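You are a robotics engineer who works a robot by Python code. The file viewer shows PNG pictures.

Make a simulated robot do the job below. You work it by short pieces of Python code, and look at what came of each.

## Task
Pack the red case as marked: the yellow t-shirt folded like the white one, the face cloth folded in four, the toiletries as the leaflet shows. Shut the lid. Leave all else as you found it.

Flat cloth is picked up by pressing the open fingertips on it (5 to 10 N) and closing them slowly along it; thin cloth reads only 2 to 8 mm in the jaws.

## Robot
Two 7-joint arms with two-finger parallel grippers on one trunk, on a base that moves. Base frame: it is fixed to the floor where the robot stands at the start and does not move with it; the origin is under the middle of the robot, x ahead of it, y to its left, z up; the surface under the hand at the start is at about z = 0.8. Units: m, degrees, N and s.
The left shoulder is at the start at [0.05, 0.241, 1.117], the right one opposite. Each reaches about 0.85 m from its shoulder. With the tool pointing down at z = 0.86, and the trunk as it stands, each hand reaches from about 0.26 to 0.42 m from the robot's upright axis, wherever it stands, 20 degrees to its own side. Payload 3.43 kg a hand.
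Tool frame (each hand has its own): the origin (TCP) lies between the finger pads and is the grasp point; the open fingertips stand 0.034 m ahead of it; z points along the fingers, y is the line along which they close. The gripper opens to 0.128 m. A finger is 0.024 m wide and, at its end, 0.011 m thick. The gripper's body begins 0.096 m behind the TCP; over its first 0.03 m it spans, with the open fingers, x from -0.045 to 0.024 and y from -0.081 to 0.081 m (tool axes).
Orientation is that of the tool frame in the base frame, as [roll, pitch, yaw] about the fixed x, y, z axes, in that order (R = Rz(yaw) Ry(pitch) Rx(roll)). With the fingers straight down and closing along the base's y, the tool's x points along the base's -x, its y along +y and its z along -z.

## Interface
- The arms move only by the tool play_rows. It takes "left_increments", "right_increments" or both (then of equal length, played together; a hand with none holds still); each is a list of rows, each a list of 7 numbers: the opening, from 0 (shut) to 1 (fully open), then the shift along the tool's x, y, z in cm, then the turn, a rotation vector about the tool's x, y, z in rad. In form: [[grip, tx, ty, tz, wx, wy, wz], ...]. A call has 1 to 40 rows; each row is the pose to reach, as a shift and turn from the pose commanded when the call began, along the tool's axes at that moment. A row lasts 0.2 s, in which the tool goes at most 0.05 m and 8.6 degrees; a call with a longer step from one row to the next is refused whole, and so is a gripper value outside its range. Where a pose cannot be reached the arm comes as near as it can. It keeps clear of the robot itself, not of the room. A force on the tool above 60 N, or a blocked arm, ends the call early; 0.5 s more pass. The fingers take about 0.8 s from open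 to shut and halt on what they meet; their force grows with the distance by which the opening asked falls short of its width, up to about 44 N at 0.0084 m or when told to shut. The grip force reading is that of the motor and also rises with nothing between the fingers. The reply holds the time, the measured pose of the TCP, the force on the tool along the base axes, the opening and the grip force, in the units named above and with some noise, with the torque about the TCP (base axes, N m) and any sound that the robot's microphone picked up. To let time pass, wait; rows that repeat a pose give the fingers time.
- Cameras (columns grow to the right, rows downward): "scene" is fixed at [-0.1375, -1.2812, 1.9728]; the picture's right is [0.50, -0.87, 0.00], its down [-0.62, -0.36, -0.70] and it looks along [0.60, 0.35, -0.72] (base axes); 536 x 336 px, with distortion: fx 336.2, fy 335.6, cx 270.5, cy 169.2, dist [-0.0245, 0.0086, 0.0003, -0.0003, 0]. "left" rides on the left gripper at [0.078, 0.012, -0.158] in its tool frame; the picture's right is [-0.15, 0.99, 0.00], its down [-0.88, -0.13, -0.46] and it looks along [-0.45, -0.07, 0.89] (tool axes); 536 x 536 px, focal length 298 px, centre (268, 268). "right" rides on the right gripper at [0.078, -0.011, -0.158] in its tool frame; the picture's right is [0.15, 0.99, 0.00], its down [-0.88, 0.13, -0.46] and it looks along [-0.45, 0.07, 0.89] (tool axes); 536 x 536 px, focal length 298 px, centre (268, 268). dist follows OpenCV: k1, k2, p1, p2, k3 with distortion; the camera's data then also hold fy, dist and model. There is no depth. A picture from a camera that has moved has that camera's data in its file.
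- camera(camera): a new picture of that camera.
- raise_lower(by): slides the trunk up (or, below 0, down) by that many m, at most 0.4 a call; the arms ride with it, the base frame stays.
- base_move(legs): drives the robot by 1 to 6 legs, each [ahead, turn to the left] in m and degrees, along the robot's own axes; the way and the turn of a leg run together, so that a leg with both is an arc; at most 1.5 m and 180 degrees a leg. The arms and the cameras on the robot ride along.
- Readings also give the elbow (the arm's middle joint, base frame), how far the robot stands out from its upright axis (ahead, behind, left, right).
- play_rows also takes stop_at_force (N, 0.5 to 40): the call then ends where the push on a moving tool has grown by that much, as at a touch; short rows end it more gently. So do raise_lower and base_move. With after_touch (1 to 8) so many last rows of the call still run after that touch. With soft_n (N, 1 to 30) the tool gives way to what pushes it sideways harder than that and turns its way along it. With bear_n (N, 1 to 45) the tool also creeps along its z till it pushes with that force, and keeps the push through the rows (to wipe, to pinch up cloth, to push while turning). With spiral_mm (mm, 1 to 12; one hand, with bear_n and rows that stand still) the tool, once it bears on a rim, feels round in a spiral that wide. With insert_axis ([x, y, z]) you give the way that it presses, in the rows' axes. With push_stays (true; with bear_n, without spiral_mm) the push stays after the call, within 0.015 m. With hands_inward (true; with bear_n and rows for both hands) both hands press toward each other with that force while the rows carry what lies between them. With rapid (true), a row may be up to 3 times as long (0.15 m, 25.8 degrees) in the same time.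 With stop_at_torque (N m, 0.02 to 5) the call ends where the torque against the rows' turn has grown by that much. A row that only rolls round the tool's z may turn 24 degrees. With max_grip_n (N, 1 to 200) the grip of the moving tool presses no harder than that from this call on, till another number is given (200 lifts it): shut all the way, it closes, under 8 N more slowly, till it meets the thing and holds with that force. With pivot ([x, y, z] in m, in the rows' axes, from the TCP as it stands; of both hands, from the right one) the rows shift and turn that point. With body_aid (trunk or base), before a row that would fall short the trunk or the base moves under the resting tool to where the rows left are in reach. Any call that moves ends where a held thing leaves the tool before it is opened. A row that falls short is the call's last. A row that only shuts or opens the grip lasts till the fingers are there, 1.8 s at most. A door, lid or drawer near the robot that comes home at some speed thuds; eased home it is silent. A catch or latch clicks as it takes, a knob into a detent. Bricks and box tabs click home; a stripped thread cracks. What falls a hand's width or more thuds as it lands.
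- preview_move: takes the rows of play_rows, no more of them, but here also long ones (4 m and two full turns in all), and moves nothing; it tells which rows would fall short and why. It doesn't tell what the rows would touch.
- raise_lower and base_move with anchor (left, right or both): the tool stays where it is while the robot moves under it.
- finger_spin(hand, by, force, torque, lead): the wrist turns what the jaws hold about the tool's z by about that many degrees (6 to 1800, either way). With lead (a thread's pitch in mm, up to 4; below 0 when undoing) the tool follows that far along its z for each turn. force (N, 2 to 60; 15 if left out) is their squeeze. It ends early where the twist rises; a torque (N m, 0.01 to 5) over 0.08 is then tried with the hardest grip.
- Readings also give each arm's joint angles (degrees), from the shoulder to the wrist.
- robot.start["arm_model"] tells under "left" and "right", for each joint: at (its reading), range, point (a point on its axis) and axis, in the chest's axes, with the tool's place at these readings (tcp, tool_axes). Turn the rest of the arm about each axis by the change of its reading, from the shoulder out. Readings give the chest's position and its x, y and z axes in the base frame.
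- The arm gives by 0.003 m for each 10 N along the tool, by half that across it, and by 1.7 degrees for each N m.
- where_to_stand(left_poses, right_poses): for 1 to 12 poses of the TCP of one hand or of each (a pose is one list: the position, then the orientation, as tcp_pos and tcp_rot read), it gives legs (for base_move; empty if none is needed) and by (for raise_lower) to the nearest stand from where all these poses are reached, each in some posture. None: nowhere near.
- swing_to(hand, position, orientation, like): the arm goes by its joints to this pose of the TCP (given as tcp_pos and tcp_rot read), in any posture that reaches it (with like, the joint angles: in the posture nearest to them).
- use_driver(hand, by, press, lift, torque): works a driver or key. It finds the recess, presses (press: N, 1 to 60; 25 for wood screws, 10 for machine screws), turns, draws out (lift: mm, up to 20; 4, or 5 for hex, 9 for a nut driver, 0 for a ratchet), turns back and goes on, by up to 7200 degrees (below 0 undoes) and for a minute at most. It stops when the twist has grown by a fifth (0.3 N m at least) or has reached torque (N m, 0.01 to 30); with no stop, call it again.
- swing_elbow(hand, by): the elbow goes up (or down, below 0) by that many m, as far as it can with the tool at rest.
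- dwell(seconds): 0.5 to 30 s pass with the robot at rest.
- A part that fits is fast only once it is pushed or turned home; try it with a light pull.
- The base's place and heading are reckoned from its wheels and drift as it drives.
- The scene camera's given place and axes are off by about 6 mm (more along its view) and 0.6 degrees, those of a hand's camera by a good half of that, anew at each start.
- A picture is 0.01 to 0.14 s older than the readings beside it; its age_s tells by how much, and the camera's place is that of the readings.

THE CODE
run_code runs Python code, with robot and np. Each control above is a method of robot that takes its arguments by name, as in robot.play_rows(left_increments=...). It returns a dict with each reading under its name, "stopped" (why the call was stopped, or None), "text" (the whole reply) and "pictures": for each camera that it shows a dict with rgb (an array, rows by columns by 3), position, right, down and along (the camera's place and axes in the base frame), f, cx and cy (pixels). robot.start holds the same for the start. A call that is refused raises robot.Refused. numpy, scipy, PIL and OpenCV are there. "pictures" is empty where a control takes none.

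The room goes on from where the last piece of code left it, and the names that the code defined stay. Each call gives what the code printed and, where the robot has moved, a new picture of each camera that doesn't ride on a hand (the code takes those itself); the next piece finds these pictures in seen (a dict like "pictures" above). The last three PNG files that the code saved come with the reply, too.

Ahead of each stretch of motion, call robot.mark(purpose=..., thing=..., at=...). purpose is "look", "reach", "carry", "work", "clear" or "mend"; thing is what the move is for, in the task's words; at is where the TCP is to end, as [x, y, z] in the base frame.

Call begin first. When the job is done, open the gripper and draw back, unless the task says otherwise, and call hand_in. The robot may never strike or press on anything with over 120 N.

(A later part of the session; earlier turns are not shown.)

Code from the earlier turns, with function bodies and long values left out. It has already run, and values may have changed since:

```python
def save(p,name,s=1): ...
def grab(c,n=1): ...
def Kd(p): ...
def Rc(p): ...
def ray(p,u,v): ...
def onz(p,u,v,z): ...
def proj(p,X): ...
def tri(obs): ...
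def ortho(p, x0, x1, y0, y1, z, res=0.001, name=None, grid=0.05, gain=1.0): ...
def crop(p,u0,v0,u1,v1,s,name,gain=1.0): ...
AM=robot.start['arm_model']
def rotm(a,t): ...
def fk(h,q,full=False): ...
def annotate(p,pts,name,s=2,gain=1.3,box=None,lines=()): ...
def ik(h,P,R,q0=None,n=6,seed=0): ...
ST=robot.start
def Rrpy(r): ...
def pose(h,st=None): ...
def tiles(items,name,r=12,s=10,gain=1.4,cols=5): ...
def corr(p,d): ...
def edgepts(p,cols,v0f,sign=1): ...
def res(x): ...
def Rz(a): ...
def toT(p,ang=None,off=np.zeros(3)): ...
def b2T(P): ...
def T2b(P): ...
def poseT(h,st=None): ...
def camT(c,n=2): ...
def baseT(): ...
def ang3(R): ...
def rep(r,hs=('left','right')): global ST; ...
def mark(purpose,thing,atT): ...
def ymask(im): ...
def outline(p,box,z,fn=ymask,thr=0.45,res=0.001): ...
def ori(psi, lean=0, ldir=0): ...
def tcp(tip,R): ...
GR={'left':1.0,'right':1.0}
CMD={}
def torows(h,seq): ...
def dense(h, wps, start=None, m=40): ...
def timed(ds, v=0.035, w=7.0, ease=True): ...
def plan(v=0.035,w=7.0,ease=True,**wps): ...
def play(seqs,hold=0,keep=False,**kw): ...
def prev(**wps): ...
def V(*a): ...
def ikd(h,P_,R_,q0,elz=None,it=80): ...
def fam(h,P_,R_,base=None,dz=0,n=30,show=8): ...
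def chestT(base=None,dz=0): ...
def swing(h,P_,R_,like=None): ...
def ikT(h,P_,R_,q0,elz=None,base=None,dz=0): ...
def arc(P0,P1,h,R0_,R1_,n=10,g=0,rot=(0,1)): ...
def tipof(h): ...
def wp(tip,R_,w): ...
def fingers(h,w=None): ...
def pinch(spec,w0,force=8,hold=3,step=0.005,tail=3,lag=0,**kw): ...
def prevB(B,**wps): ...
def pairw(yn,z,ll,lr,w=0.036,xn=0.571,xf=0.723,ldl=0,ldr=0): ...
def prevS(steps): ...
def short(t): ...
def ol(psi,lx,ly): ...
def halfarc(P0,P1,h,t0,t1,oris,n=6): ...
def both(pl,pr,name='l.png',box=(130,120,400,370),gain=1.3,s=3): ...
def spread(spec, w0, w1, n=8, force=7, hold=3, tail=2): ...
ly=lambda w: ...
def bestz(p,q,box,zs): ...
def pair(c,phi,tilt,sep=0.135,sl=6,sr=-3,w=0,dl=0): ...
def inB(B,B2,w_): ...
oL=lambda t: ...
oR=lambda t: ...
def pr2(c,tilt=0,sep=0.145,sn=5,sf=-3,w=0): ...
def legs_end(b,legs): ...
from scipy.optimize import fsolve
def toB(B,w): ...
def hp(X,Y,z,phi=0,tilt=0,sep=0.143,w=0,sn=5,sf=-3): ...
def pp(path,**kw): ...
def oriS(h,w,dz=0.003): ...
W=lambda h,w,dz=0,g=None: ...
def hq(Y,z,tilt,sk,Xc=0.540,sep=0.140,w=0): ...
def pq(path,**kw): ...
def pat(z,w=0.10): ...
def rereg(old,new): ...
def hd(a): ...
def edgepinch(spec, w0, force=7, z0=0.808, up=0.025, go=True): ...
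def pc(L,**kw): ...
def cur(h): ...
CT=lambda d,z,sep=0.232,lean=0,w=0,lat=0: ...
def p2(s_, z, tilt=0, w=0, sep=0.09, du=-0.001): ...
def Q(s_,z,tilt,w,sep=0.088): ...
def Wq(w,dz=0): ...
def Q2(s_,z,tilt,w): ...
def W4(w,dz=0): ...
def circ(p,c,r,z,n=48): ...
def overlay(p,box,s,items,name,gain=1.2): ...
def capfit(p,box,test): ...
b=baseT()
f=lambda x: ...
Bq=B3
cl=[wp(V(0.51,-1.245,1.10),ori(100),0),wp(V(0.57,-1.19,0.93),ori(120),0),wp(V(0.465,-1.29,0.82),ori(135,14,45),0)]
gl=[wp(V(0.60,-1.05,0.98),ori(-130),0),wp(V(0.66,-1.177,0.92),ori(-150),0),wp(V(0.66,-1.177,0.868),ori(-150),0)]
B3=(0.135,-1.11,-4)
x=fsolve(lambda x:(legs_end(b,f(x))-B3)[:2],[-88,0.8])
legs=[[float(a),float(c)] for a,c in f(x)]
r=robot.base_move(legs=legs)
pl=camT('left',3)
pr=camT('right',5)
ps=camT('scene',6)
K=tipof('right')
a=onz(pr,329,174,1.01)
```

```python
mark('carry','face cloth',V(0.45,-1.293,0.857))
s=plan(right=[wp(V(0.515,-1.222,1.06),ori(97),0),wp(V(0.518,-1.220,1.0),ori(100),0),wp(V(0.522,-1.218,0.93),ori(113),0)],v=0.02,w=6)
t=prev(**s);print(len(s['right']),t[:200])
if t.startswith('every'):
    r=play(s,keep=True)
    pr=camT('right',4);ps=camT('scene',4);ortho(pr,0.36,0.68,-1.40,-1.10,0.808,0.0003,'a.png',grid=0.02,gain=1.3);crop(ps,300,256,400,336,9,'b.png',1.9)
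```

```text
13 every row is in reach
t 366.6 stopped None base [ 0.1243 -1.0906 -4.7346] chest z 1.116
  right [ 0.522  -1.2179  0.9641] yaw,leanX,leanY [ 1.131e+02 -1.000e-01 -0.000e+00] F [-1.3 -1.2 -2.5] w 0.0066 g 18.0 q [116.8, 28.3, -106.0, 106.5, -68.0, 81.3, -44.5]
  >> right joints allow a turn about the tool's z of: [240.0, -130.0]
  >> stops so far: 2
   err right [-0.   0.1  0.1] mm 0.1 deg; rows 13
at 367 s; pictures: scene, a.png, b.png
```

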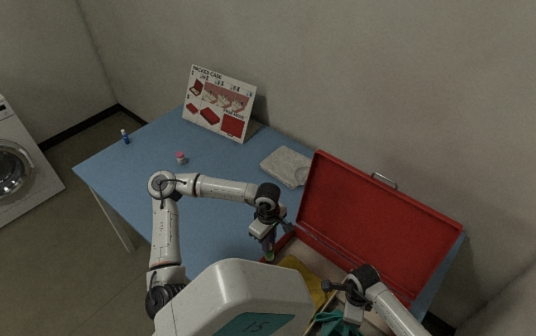

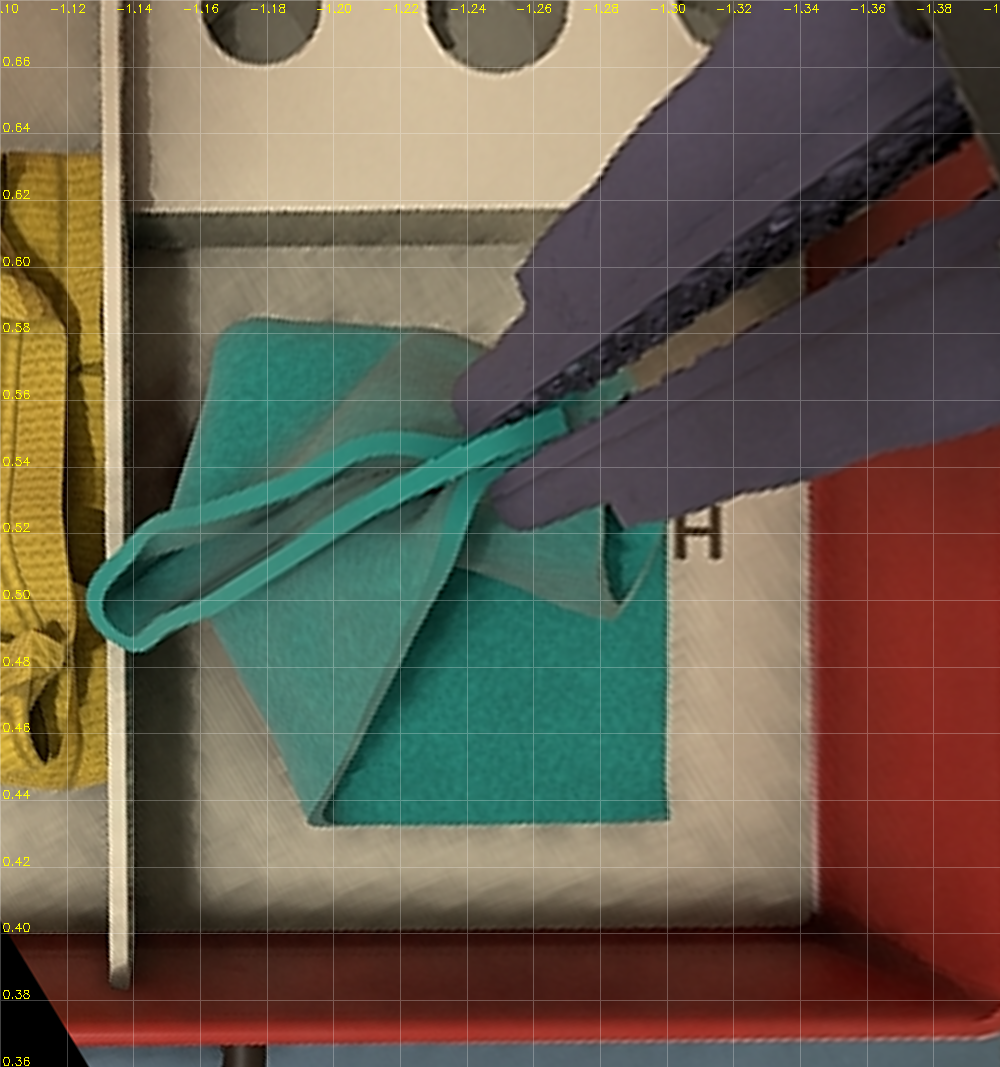

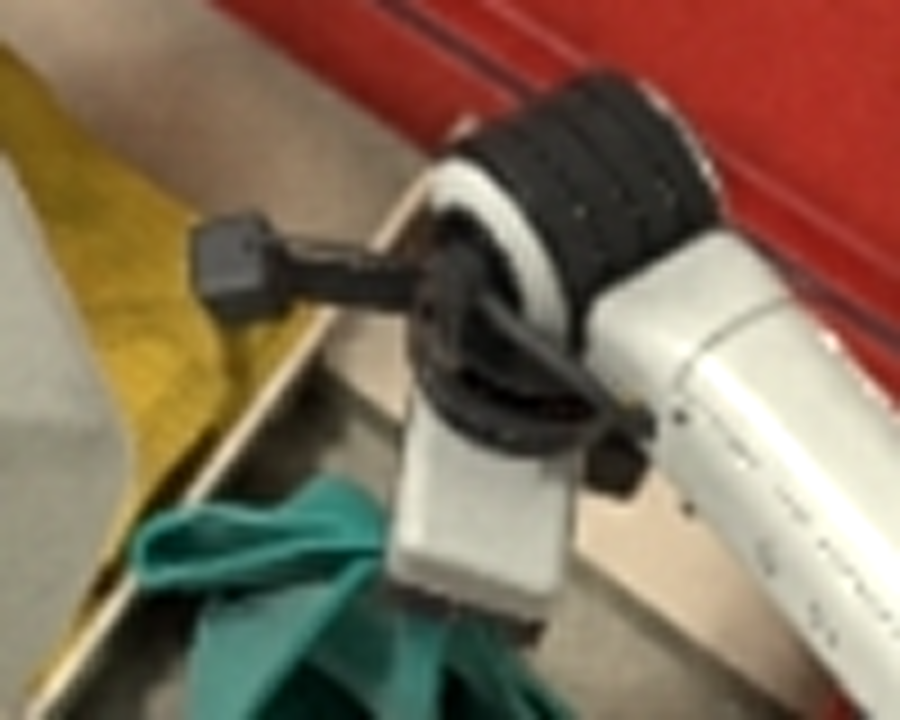

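```python
K0=V(0.434,-1.301,0);a4=45
s=plan(right=[wp(K0+hd(a4)*0.09+V(0,0,0.905),ori(a4+82,5,a4),0),wp(K0+hd(a4)*0.045+V(0,0,0.868),ori(a4+88,11,a4),0),wp(K0+hd(a4)*0.022+V(0,0,0.830),ori(a4+92,16,a4),0)],v=0.016,w=6)
t=prev(**s);print(len(s['right']),t[:200])
if t.startswith('every'):
    r=play(s,keep=True)
    pr=camT('right',4);ps=camT('scene',4);ortho(pr,0.38,0.64,-1.38,-1.12,0.812,0.00025,'a.png',grid=0.02,gain=1.3);crop(ps,300,256,400,336,9,'b.png',1.9);print(pr['position'])
```

```text
12 every row is in reach
t 370.1 stopped stopped in row 12 (right hand): the arm was blocked (forearm on something outside); the commanded pose is now the measured one base [ 0.1269 -1.0938 -4.7346] chest z 1.1157
  right [ 0.4423 -1.2785  0.8685] yaw,leanX,leanY [136.9  10.9  10.6] F [-0.6 -0.4 -1.1] w 0.007 g 17.7 q [108.5, 57.8, -115.3, 139.7, -99.4, 63.3, -58.8]
  >> right joints allow a turn about the tool's z of: [230.0, -110.0]
  >> the right forearm leant on something, up to 62 N
  >> hardest press of base, trunk or arm so far: 61 N
  >> stops so far: 3
  >> stopped in row 12 (right hand): the arm was blocked (forearm on something outside); the commanded pose is now the measured one
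   err right [-0.6 13.5  5.8] mm 0.7 deg; rows 12
[ 0.34958175 -1.26160804  1.01367745]
at 370 s; hardest press of base, trunk or arm so far: 61 N; pictures: scene, a.png, b.png
```

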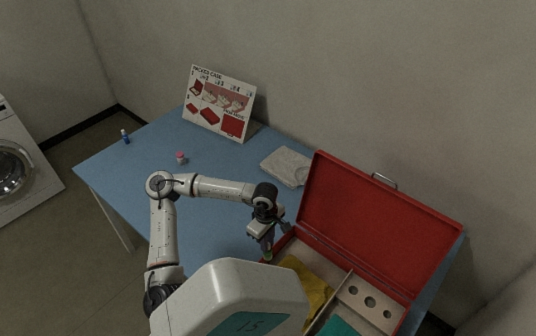

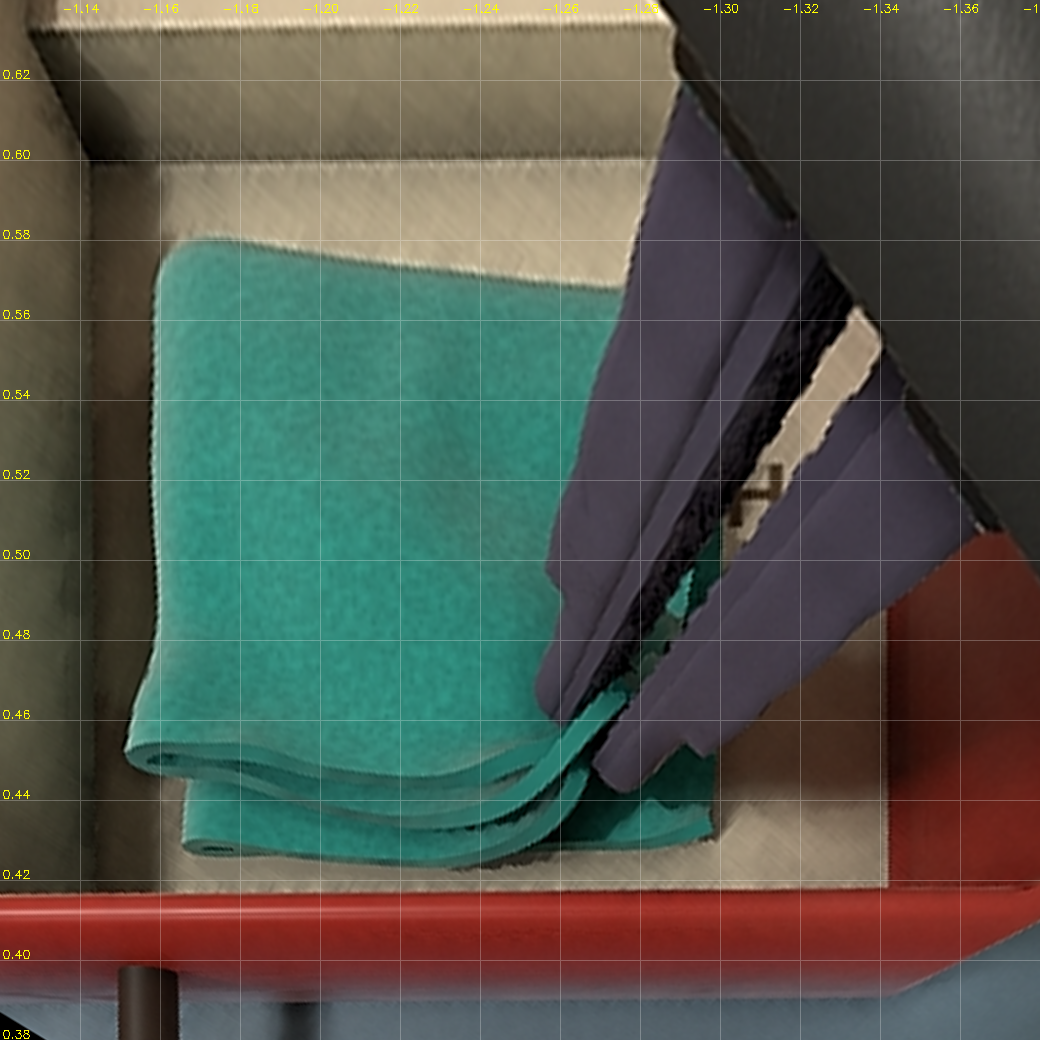

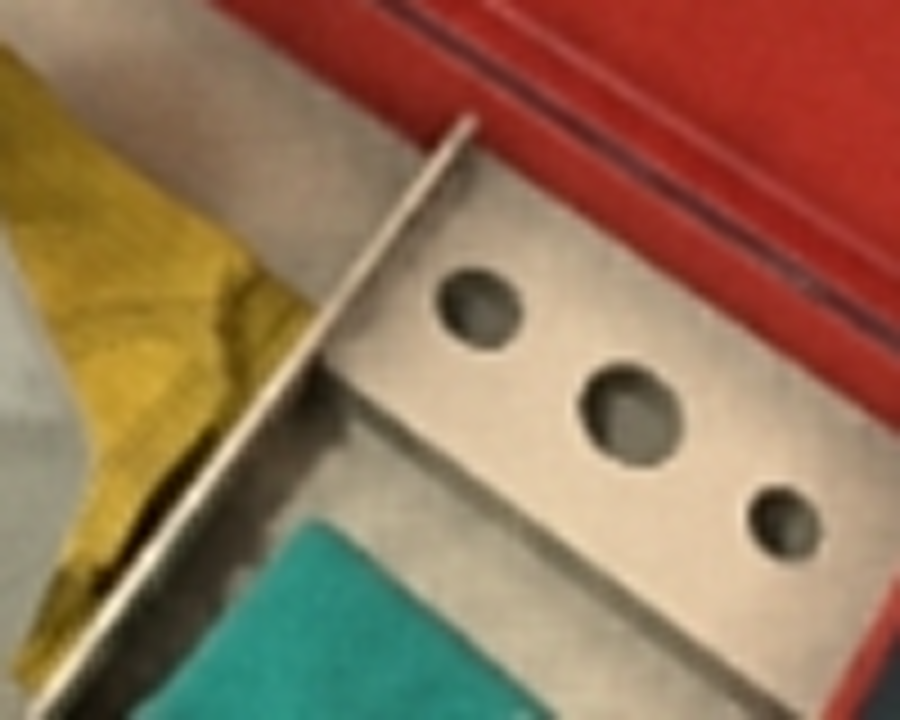

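```python
print(ST['text'])
print('elbow T',b2T(ST['right_elbow']),b2T(ST['left_elbow']))
save(pr,'a.png',2)
```

```text
t: 370.1
left_tcp_pos: [0.3391, -0.945, 1.0191]
left_tcp_rot: [-179.7, -0.3, -96.1]
left_wrist_force: [1.3, -0.7, -2.3]
left_wrist_torque: [0.2, 0.04, 0.14]
left_width: 0.0199
left_gripper_force: 12.5
left_joint angles: [125.5, 51.3, -106.7, 112.4, -65.7, 92.7, -25.0]
left_elbow: [0.227, -0.671, 1.232]
right_tcp_pos: [0.1953, -1.3109, 0.8685]
right_tcp_rot: [164.7, 0.7, 128.8]
right_wrist_force: [-0.6, -0.3, -1.1]
right_wrist_torque: [0.32, -0.04, 0.14]
right_width: 0.007
right_gripper_force: 17.7
right_joint angles: [108.5, 57.8, -115.3, 139.7, -99.4, 63.3, -58.8]
right_elbow: [0.015, -1.613, 1.165]
right joints allow a turn about the tool's z of: [230.0, -110.0]
the right forearm leant on something, up to 62 N
trunk travel left (down, up): [-0.287, 0.114]
robot x, y, heading: [-0.0911, -1.0837, -12.8]
stands out: [0.46, 0.28, 0.54, 0.56]
chest position: [-0.0967, -1.0776, 1.1157]
chest axes: [[0.9756, -0.2195, 0.0034], [0.2196, 0.9756, -0.0047], [-0.0023, 0.0053, 1.0]]
hardest press of base, trunk or arm so far: 61 N
stops so far: 3
stopped in row 12 (right hand): the arm was blocked (forearm on something outside); the commanded pose is now the measured one
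elbow T [ 0.3061734  -1.60292989  1.165     ] [ 0.38391131 -0.64050336  1.232     ]
at 370 s; hardest press of base, trunk or arm so far: 61 N; pictures: a.png
```

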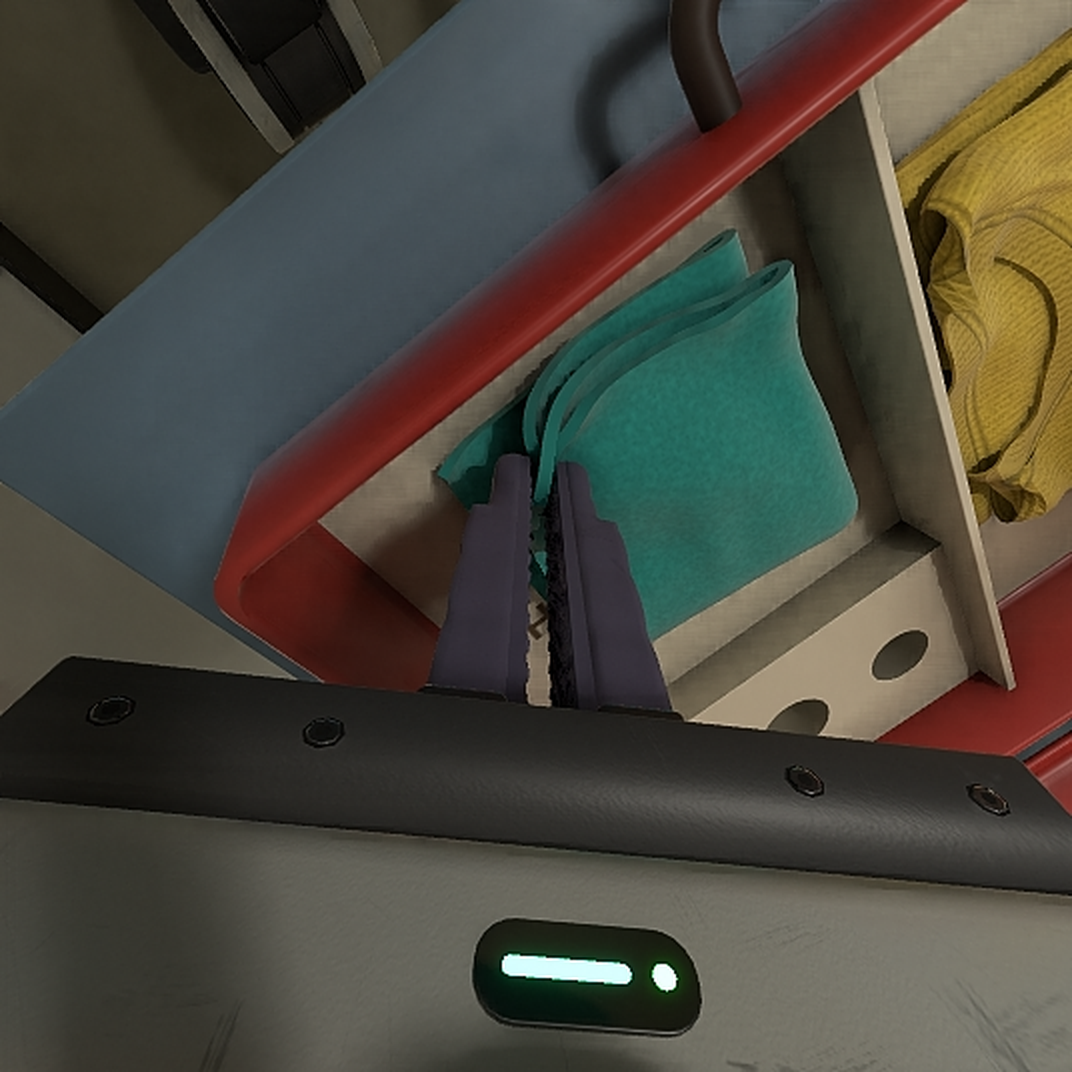

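```python
mark('mend','right elbow off the wall',V(0.4423,-1.2785,0.8685))
r=rep(robot.swing_elbow(hand='right',by=0.15),['right']);CMD.clear()
print('elbow T',b2T(ST['right_elbow']),ST['stands out'] if 'stands out' in ST else '',ST['chest axes'] if 'chest axes' in ST else '');print(tipof('right'))
pr=camT('right',4);ortho(pr,0.38,0.64,-1.38,-1.12,0.812,0.00025,'a.png',grid=0.02,gain=1.3)
print(AM['right']['range'])
```

```text
t 371.7 stopped stopped (right hand): the arm was blocked (forearm on something outside); the commanded pose is now the measured one base [ 0.1269 -1.0939 -4.7346] chest z 1.1158
  right [ 0.4428 -1.2669  0.8664] yaw,leanX,leanY [137.1  10.5  10.9] F [ 0.8 -1.2 -0.2] w 0.007 g 17.6 q [108.0, 54.2, -114.6, 139.5, -99.7, 63.1, -55.4]
  >> right hand out of reach, approached as far as the arm can: row 1
  >> the right forearm leant on something, up to 44 N
  >> hardest press of base, trunk or arm so far: 61 N
  >> stops so far: 4
  >> stopped (right hand): the arm was blocked (forearm on something outside); the commanded pose is now the measured one
elbow T [ 0.32287294 -1.59248357  1.168     ] [0.46, 0.28, 0.54, 0.55] [[0.9756, -0.2195, 0.0002], [0.2195, 0.9756, 0.0001], [-0.0002, 0.0, 1.0]]
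[ 0.44898229 -1.2605301   0.83358989]
[[-66.0, 170.0], [-23.0, 147.0], [-147.0, 147.0], [2.0, 144.0], [-164.0, 164.0], [-115.0, 115.0], [-172.0, 172.0]]
at 372 s; hardest press of base, trunk or arm so far: 61 N; pictures: scene, a.png
```

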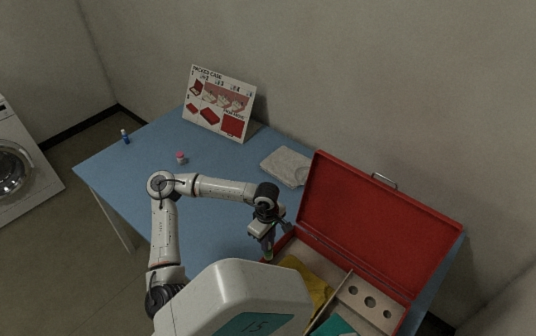

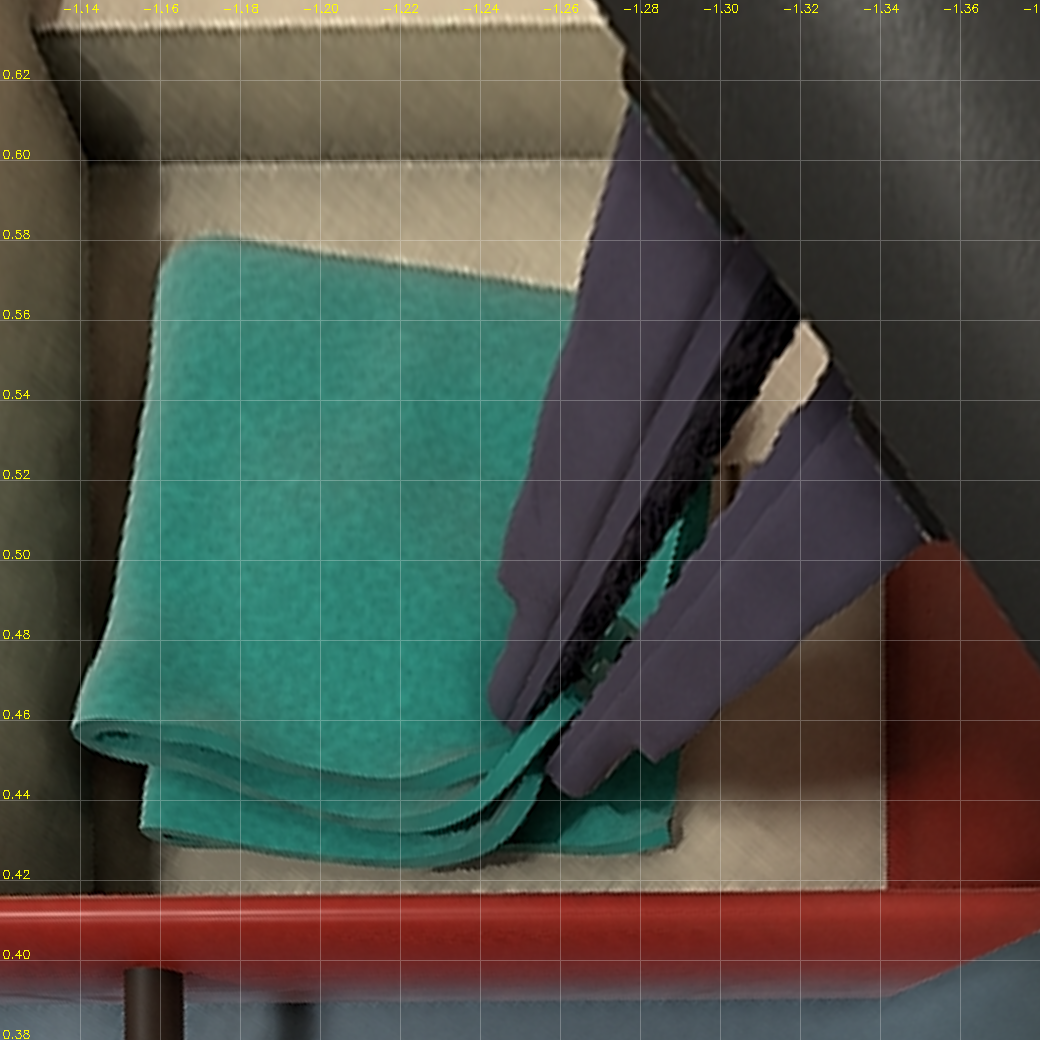

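```python
def elb(h,P_,R_,elz=None,base=None,q0=None):
    c,C=chestT(base,0);q0=ST[h+'_joint angles'] if q0 is None else q0
    q,e_,el=ikd(h,C.T@(P_-c),C.T@R_,q0,None if elz is None else elz-c[2]);return np.round(c+C@el,3),np.round(q),round(e_,4)
print([k for k in ST.keys()])
print(elb('right',*poseT('right')))
for tip,R_ in ((V(0.448,-1.263,0.829),ori(135,8,45)),(V(0.447,-1.265,0.826),ori(135,2,45)),(V(0.447,-1.265,0.826),ol(135,10,-4)),(V(0.447,-1.265,0.88),ori(135,0,45)),(V(0.47,-1.25,0.95),ori(135,0,45)),(V(0.50,-1.30,0.98),ori(135,0,45))):
    for ez in (1.13,1.17,1.25): print(np.round(tip,3),ez,elb('right',tcp(tip,R_),R_,ez))
```

```text
['stopped', 'text', 't', 'left_tcp_pos', 'left_tcp_rot', 'left_wrist_force', 'left_wrist_torque', 'left_width', 'left_gripper_force', 'left_joint angles', 'left_elbow', 'right_tcp_pos', 'right_tcp_rot', 'right_wrist_force', 'right_wrist_torque', 'right_width', 'right_gripper_force', 'right_joint angles', 'right_elbow', 'right hand out of reach, approached as far as the arm can', 'the right forearm leant on something, up to 44 N', 'trunk travel left (down, up)', 'robot x, y, heading', 'stands out', 'chest position', 'chest axes', 'hardest press of base, trunk or arm so far', 'stops so far', 'stopped (right hand)', 'pictures']
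(array([ 0.323, -1.592,  1.168]), array([ 108.,   54., -115.,  140., -100.,   63.,  -55.]), np.float64(0.0))
[ 0.448 -1.263  0.829] 1.13 (array([ 0.348, -1.579,  1.131]), array([  95.,   50., -100.,  135.,  -97.,   77.,  -55.]), np.float64(0.0001))
[ 0.448 -1.263  0.829] 1.17 (array([ 0.349, -1.572,  1.17 ]), array([ 106.,   48., -112.,  135.,  -94.,   69.,  -54.]), np.float64(0.0))
[ 0.448 -1.263  0.829] 1.25 (array([ 0.349, -1.538,  1.25 ]), array([ 125.,   39., -133.,  135.,  -87.,   52.,  -54.]), np.float64(0.0001))
[ 0.447 -1.265  0.826] 1.13 (array([ 0.368, -1.561,  1.13 ]), array([ 94.,  45., -99., 130., -93.,  82., -55.]), np.float64(0.0))
[ 0.447 -1.265  0.826] 1.17 (array([ 0.369, -1.554,  1.17 ]), array([ 105.,   43., -110.,  130.,  -89.,   74.,  -55.]), np.float64(0.0))
[ 0.447 -1.265  0.826] 1.25 (array([ 0.367, -1.519,  1.25 ]), array([ 123.,   35., -131.,  130.,  -81.,   57.,  -57.]), np.float64(0.0001))
[ 0.447 -1.265  0.826] 1.13 (array([ 0.385, -1.544,  1.13 ]), array([  94.,   41., -100.,  136., -103.,   87.,  -43.]), np.float64(0.0))
[ 0.447 -1.265  0.826] 1.17 (array([ 0.386, -1.536,  1.17 ]), array([ 104.,   39., -110.,  136., -100.,   79.,  -42.]), np.float64(0.0))
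[ 0.447 -1.265  0.826] 1.25 (array([ 0.381, -1.501,  1.25 ]), array([ 122.,   31., -127.,  136.,  -95.,   62.,  -39.]), np.float64(0.0001))
[ 0.447 -1.265  0.88 ] 1.13 (array([ 0.373, -1.556,  1.131]), array([ 93.,  44., -86., 128., -84.,  93., -55.]), np.float64(0.0001))
[ 0.447 -1.265  0.88 ] 1.17 (array([ 0.369, -1.554,  1.17 ]), array([104.,  44., -98., 128., -81.,  86., -56.]), np.float64(0.0))
[ 0.447 -1.265  0.88 ] 1.25 (array([ 0.354, -1.533,  1.25 ]), array([ 124.,   38., -119.,  128.,  -72.,   69.,  -60.]), np.float64(0.0001))
[ 0.47 -1.25  0.95] 1.13 (array([ 0.398, -1.528,  1.13 ]), array([ 92.,  37., -71., 119., -79., 107., -56.]), np.float64(0.0))
[ 0.47 -1.25  0.95] 1.17 (array([ 0.387, -1.535,  1.17 ]), array([102.,  39., -82., 119., -75.,  99., -58.]), np.float64(0.0))
[ 0.47 -1.25  0.95] 1.25 (array([ 0.359, -1.528,  1.25 ]), array([ 122.,   38., -105.,  119.,  -65.,   83.,  -63.]), np.float64(0.0))
[ 0.5  -1.3   0.98] 1.13 (array([ 0.38 , -1.549,  1.131]), array([ 92.,  42., -66., 112., -79., 113., -67.]), np.float64(0.0001))
[ 0.5  -1.3   0.98] 1.17 (array([ 0.366, -1.557,  1.17 ]), array([102.,  44., -79., 112., -74., 104., -69.]), np.float64(0.0))
[ 0.5  -1.3   0.98] 1.25 (array([ 0.334, -1.551,  1.25 ]), array([ 126.,   43., -107.,  112.,  -64.,   88.,  -75.]), np.float64(0.0))
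at 372 s; hardest press of base, trunk or arm so far: 61 N; pictures: none, as the robot has not moved
```

```python
mark('clear','face cloth',V(0.45,-1.26,0.97))
Ru=ol(135,4,-1);T0=V(0.447,-1.268,0.826)
s0=plan(right=[wp(T0,Ru,0)],v=0.01,w=4,ease=False)['right']+[wp(T0,Ru,w) for w in (0.016,0.024,0.03,0.03)]
CM=dict(CMD);CMD['right']=s0[-1][:2];g_=GR['right'];GR['right']=s0[-1][2]
s1=plan(right=[wp(T0+V(0,0,0.04),Ru,0.03),wp(V(0.45,-1.262,0.92),ori(145),0.04),wp(V(0.452,-1.26,0.945),ori(160),0.05)],v=0.025,w=6)['right']
CMD.clear();CMD.update(CM);GR['right']=g_
s={'right':s0+s1};t=prev(**s);print(len(s['right']),t[:200])
print([elb('right',x[0],x[1],1.17)[0][1] for x in s['right'][::2]])
if t.startswith('every'):
    r=play(s,keep=True);print('elbow T',b2T(ST['right_elbow']))
    pr=camT('right',4);ps=camT('scene',4);ortho(pr,0.38,0.64,-1.38,-1.12,0.815,0.00025,'a.png',grid=0.02,gain=1.3);save(pr,'b.png',2)
```

```text
16 every row is in reach
[np.float64(-1.582), np.float64(-1.561), np.float64(-1.549), np.float64(-1.549), np.float64(-1.551), np.float64(-1.556), np.float64(-1.551), np.float64(-1.547)]
t 375.5 stopped None base [ 0.127  -1.0937 -4.7346] chest z 1.1157
  right [ 0.4521 -1.2599  0.9796] yaw,leanX,leanY [160.1  -0.   -0. ] F [ 0.7  0.1 -1. ] w 0.049 g 0.1 q [117.6, 41.6, -99.5, 123.5, -67.9, 86.5, -85.2]
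  >> right joints allow a turn about the tool's z of: [280.0, -90.0]
  >> hardest press of base, trunk or arm so far: 61 N
  >> stops so far: 4
   err right [0.1 0.1 0.6] mm 0.1 deg; rows 16
elbow T [ 0.35644427 -1.54429679  1.226     ]
at 376 s; hardest press of base, trunk or arm so far: 61 N; pictures: scene, a.png, b.png
```

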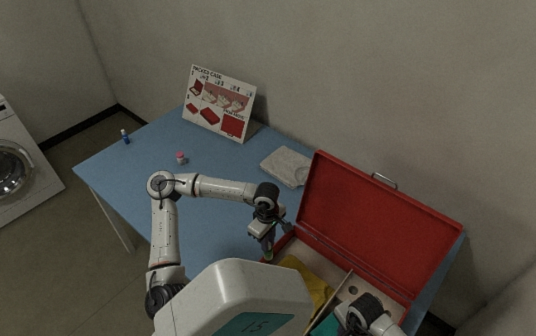

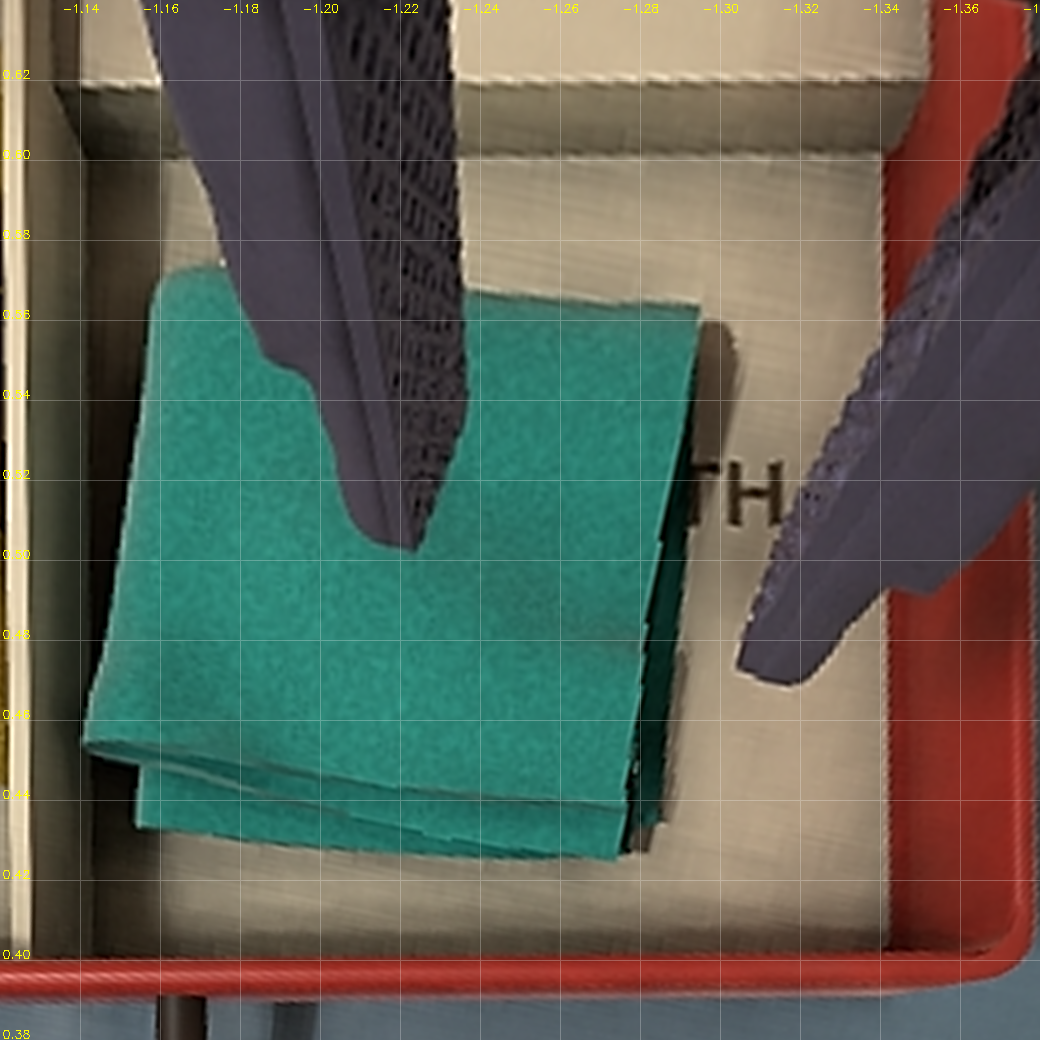

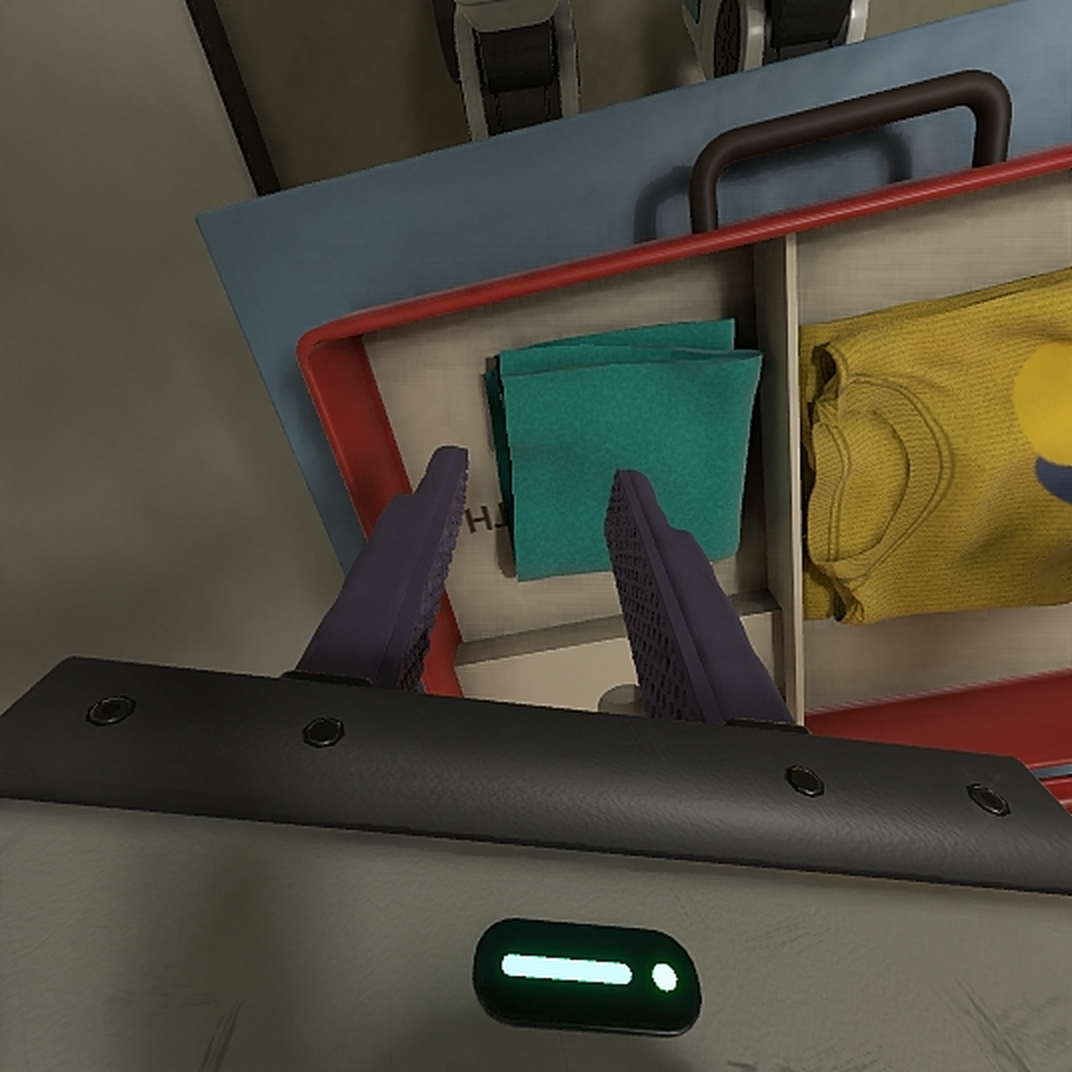

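```python
H1=V(0.665,-1.177,0);RI=ori(-165)
mark('carry','green bottle',H1+V(0,0,0.9025))
s=plan(left=[wp(V(0.61,-1.03,0.975),ori(-130),0),wp(H1+V(0.0,0.03,0.945),RI,0)],v=0.035,w=7)
t=prev(**s);print(len(s['left']),t[:200])
if t.startswith('every'):
    r=play(s,keep=True)
    pl=camT('left',6);LH=pl
    uv=proj(pl,np.array([H1+V(0,0,0.83)]))[0].astype(int);print(uv)
    T_=tipof('left')
    overlay(pl,(uv[0]-75,uv[1]-45,uv[0]+75,uv[1]+75),9,[(H1,0.0169,0.83),(T_,0.016,T_[2]-0.0635),(T_,0.0107,T_[2]+0.0165)],'a.png',1.4)
    ortho(pl,0.60,0.73,-1.36,-1.13,0.83,0.0002,'b.png',grid=0.01,gain=1.3)
```

```text
13 every row is in reach
t 378.6 stopped None base [ 0.127  -1.0937 -4.7346] chest z 1.1167
  left [ 0.6652 -1.1471  0.978 ] yaw,leanX,leanY [-165.1   -0.2    0.3] F [-0.3 -1.2 -2.2] w 0.0196 g 12.0 q [105.0, -1.1, -98.1, 52.5, -73.0, 93.0, -107.6]
  >> left joints allow a turn about the tool's z of: [60.0, -290.0]
  >> hardest press of base, trunk or arm so far: 61 N
  >> stops so far: 4
   err left [ 0.2 -0.1 -1. ] mm 0.3 deg; rows 13
[235 198]
at 379 s; hardest press of base, trunk or arm so far: 61 N; pictures: scene, a.png, b.png
```

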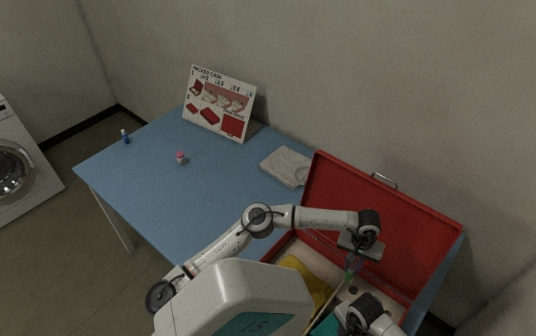

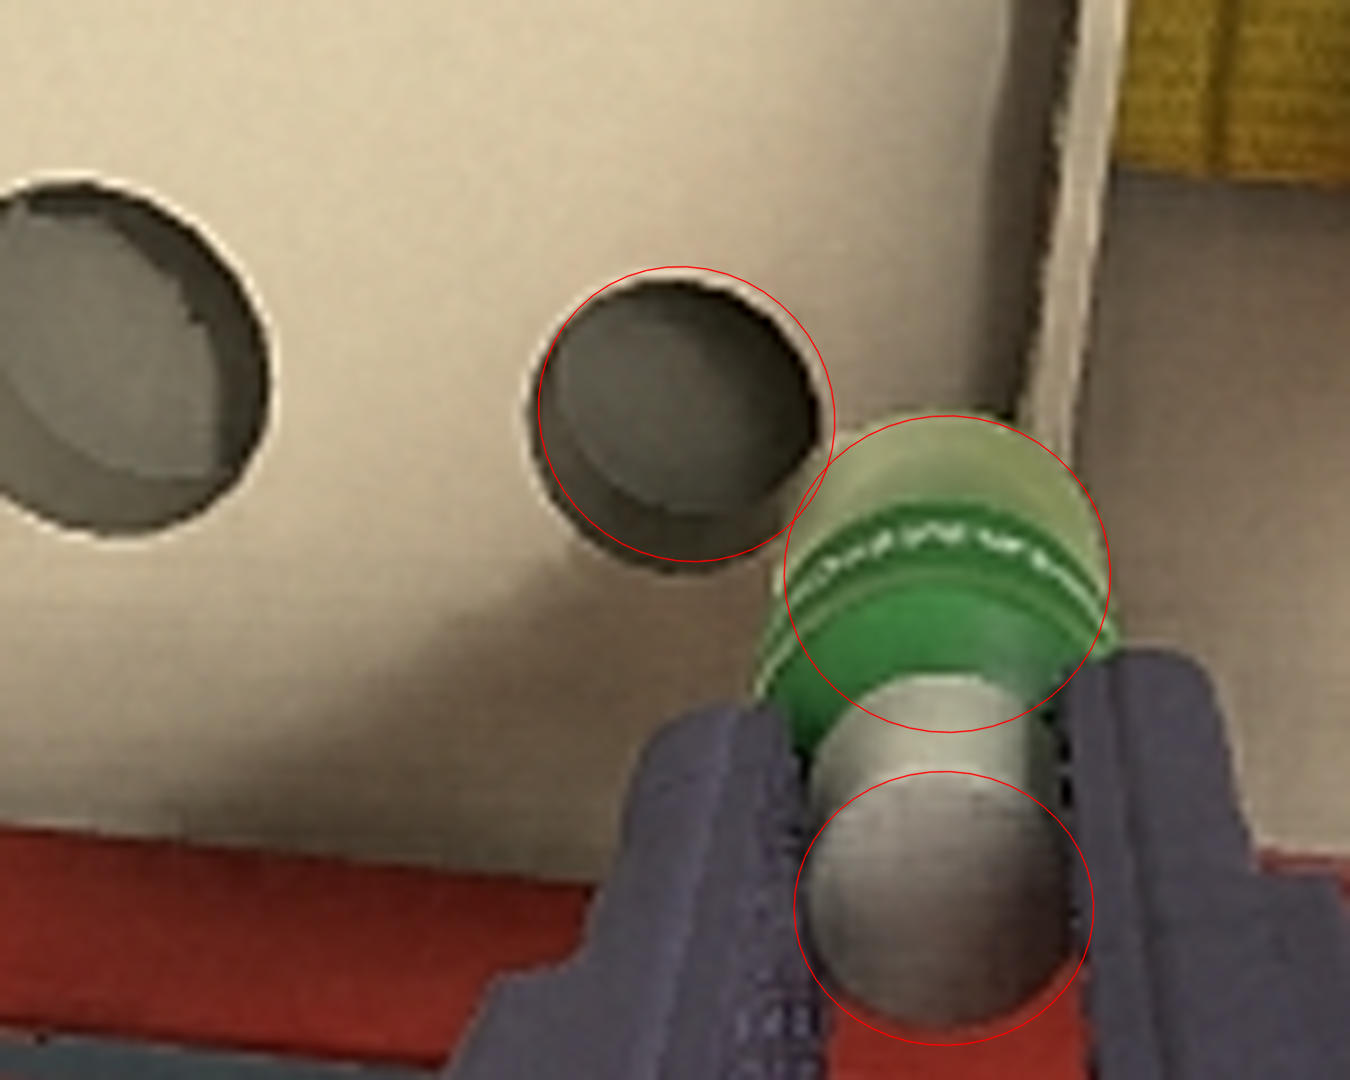

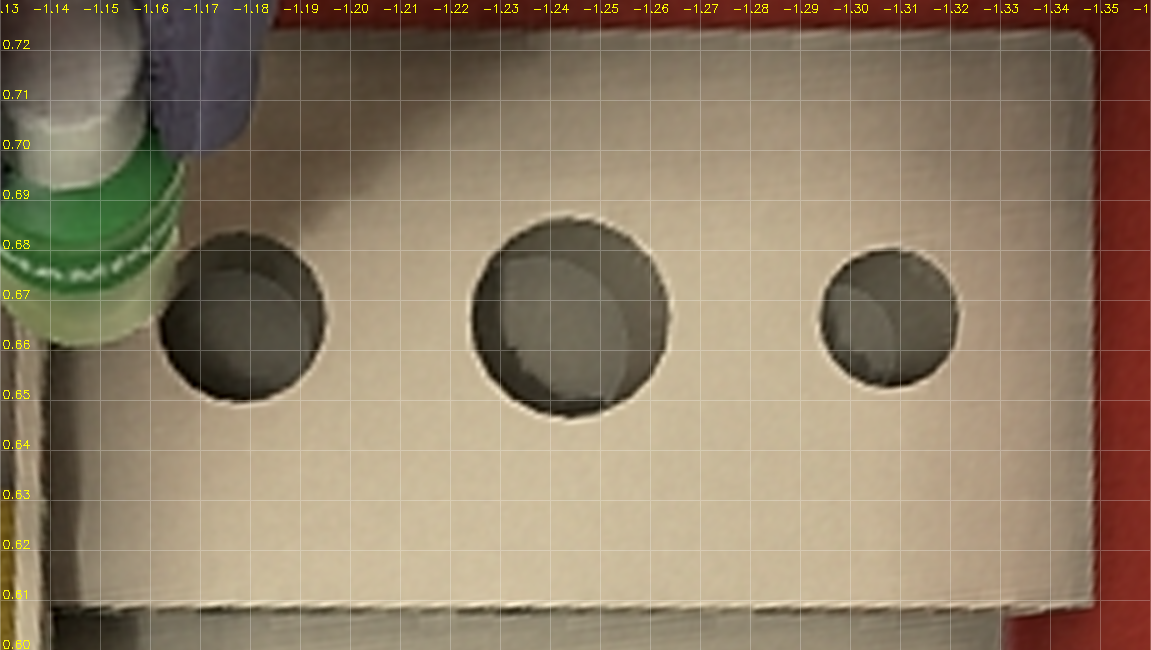

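```python
H1=V(0.6668,-1.1782,0);H2=V(0.6665,-1.244,0);H3=V(0.6665,-1.3078,0)
s=plan(left=[wp(H1+V(0,0.003,0.918),RI,0),wp(H1+V(0,0,0.899),RI,0)],v=0.02,w=7)
r=play(s,keep=True)
pl=camT('left',4);uv=proj(pl,np.array([H1+V(0,0,0.83)]))[0].astype(int);T_=tipof('left');print(T_)
overlay(pl,(uv[0]-50,uv[1]-40,uv[0]+50,uv[1]+60),10,[(H1,0.0169,0.83)],'a.png',1.6)
```

```text
t 380.0 stopped None base [ 0.127  -1.0937 -4.7346] chest z 1.1167
  left [ 0.6671 -1.1784  0.9324] yaw,leanX,leanY [-1.649e+02  0.000e+00 -1.000e-01] F [-0.2 -0.3 -0.7] w 0.0196 g 12.1 q [100.2, -6.8, -99.7, 46.8, -75.2, 89.1, -107.8]
  >> left joints allow a turn about the tool's z of: [60.0, -290.0]
  >> hardest press of base, trunk or arm so far: 61 N
  >> stops so far: 4
   err left [ 0.3 -0.2 -0.6] mm 0.1 deg; rows 5
[ 0.66709522 -1.17845183  0.89840005]
at 380 s; hardest press of base, trunk or arm so far: 61 N; pictures: scene, a.png
```

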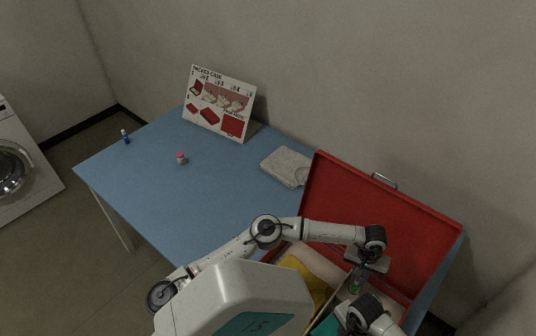

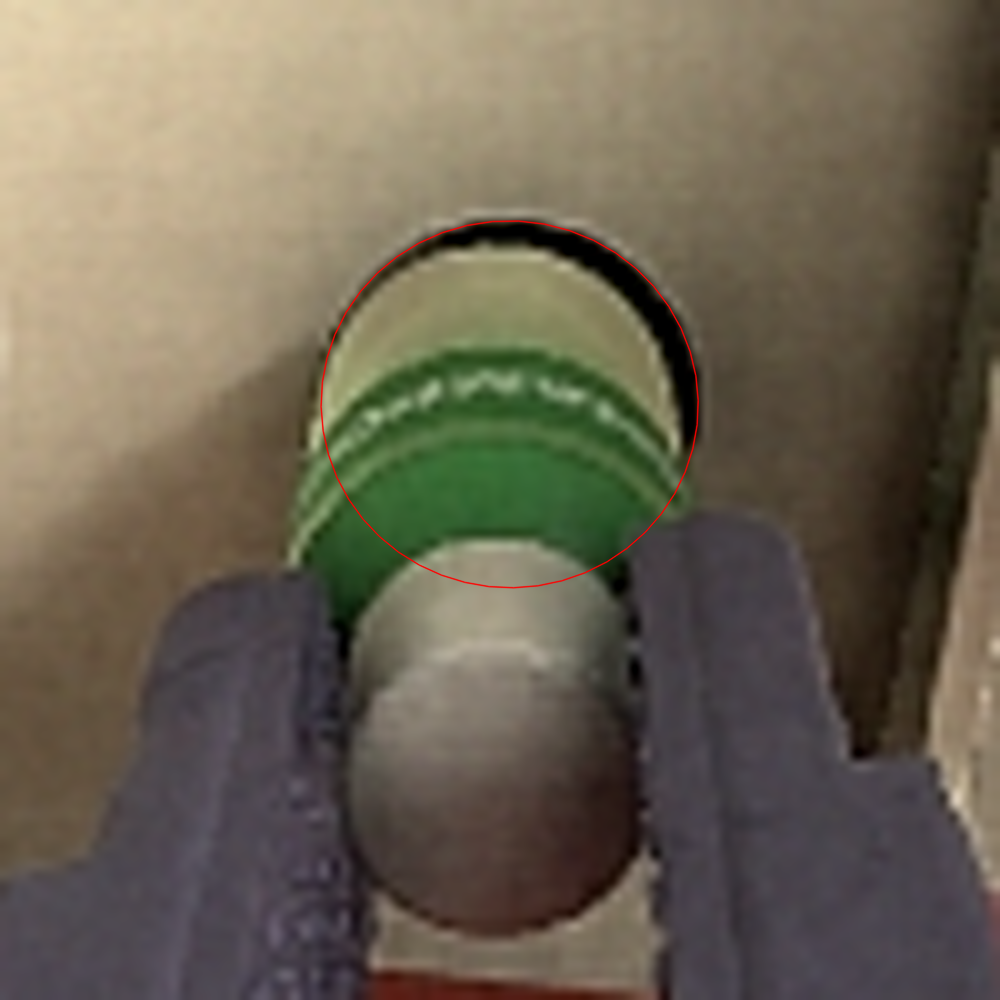

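```python
H1b=H1+V(-0.0006,0.0011,0)
seq=[wp(H1b+V(0,0,z),RI,0) for z in (0.897,0.892,0.887,0.882,0.877,0.873,0.869,0.866)]
r=play({'left':seq},keep=True,stop_at_force=7)
print(tipof('left'))
pl=camT('left',4);uv=proj(pl,np.array([H1+V(0,0,0.83)]))[0].astype(int)
overlay(pl,(uv[0]-50,uv[1]-40,uv[0]+50,uv[1]+60),8,[],'a.png',1.6)
```

```text
t 382.3 stopped stopped in row 8 (left hand): the force on the tool changed by as much as was asked; the commanded pose now lies on the row's line, as far along as the tool got base [ 0.127  -1.0937 -4.7346] chest z 1.1166
  left [ 0.667  -1.1774  0.9034] yaw,leanX,leanY [-1.65e+02  1.00e-01 -1.00e-01] F [-0.  -1.3  0.9] w 0.0196 g 11.5 q [97.6, -6.3, -100.9, 48.1, -76.6, 86.4, -107.1]
  >> left joints allow a turn about the tool's z of: [60.0, -280.0]
  >> hardest press of base, trunk or arm so far: 61 N
  >> stops so far: 4
  >> stopped in row 8 (left hand): the force on the tool changed by as much as was asked; the commanded pose now lies on the row's line, as far along as the tool got
   err left [ 0.8 -0.3  3.4] mm 0.1 deg; rows 8
[ 0.66711116 -1.17743239  0.8694001 ]
at 382 s; hardest press of base, trunk or arm so far: 61 N; pictures: scene, a.png
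```

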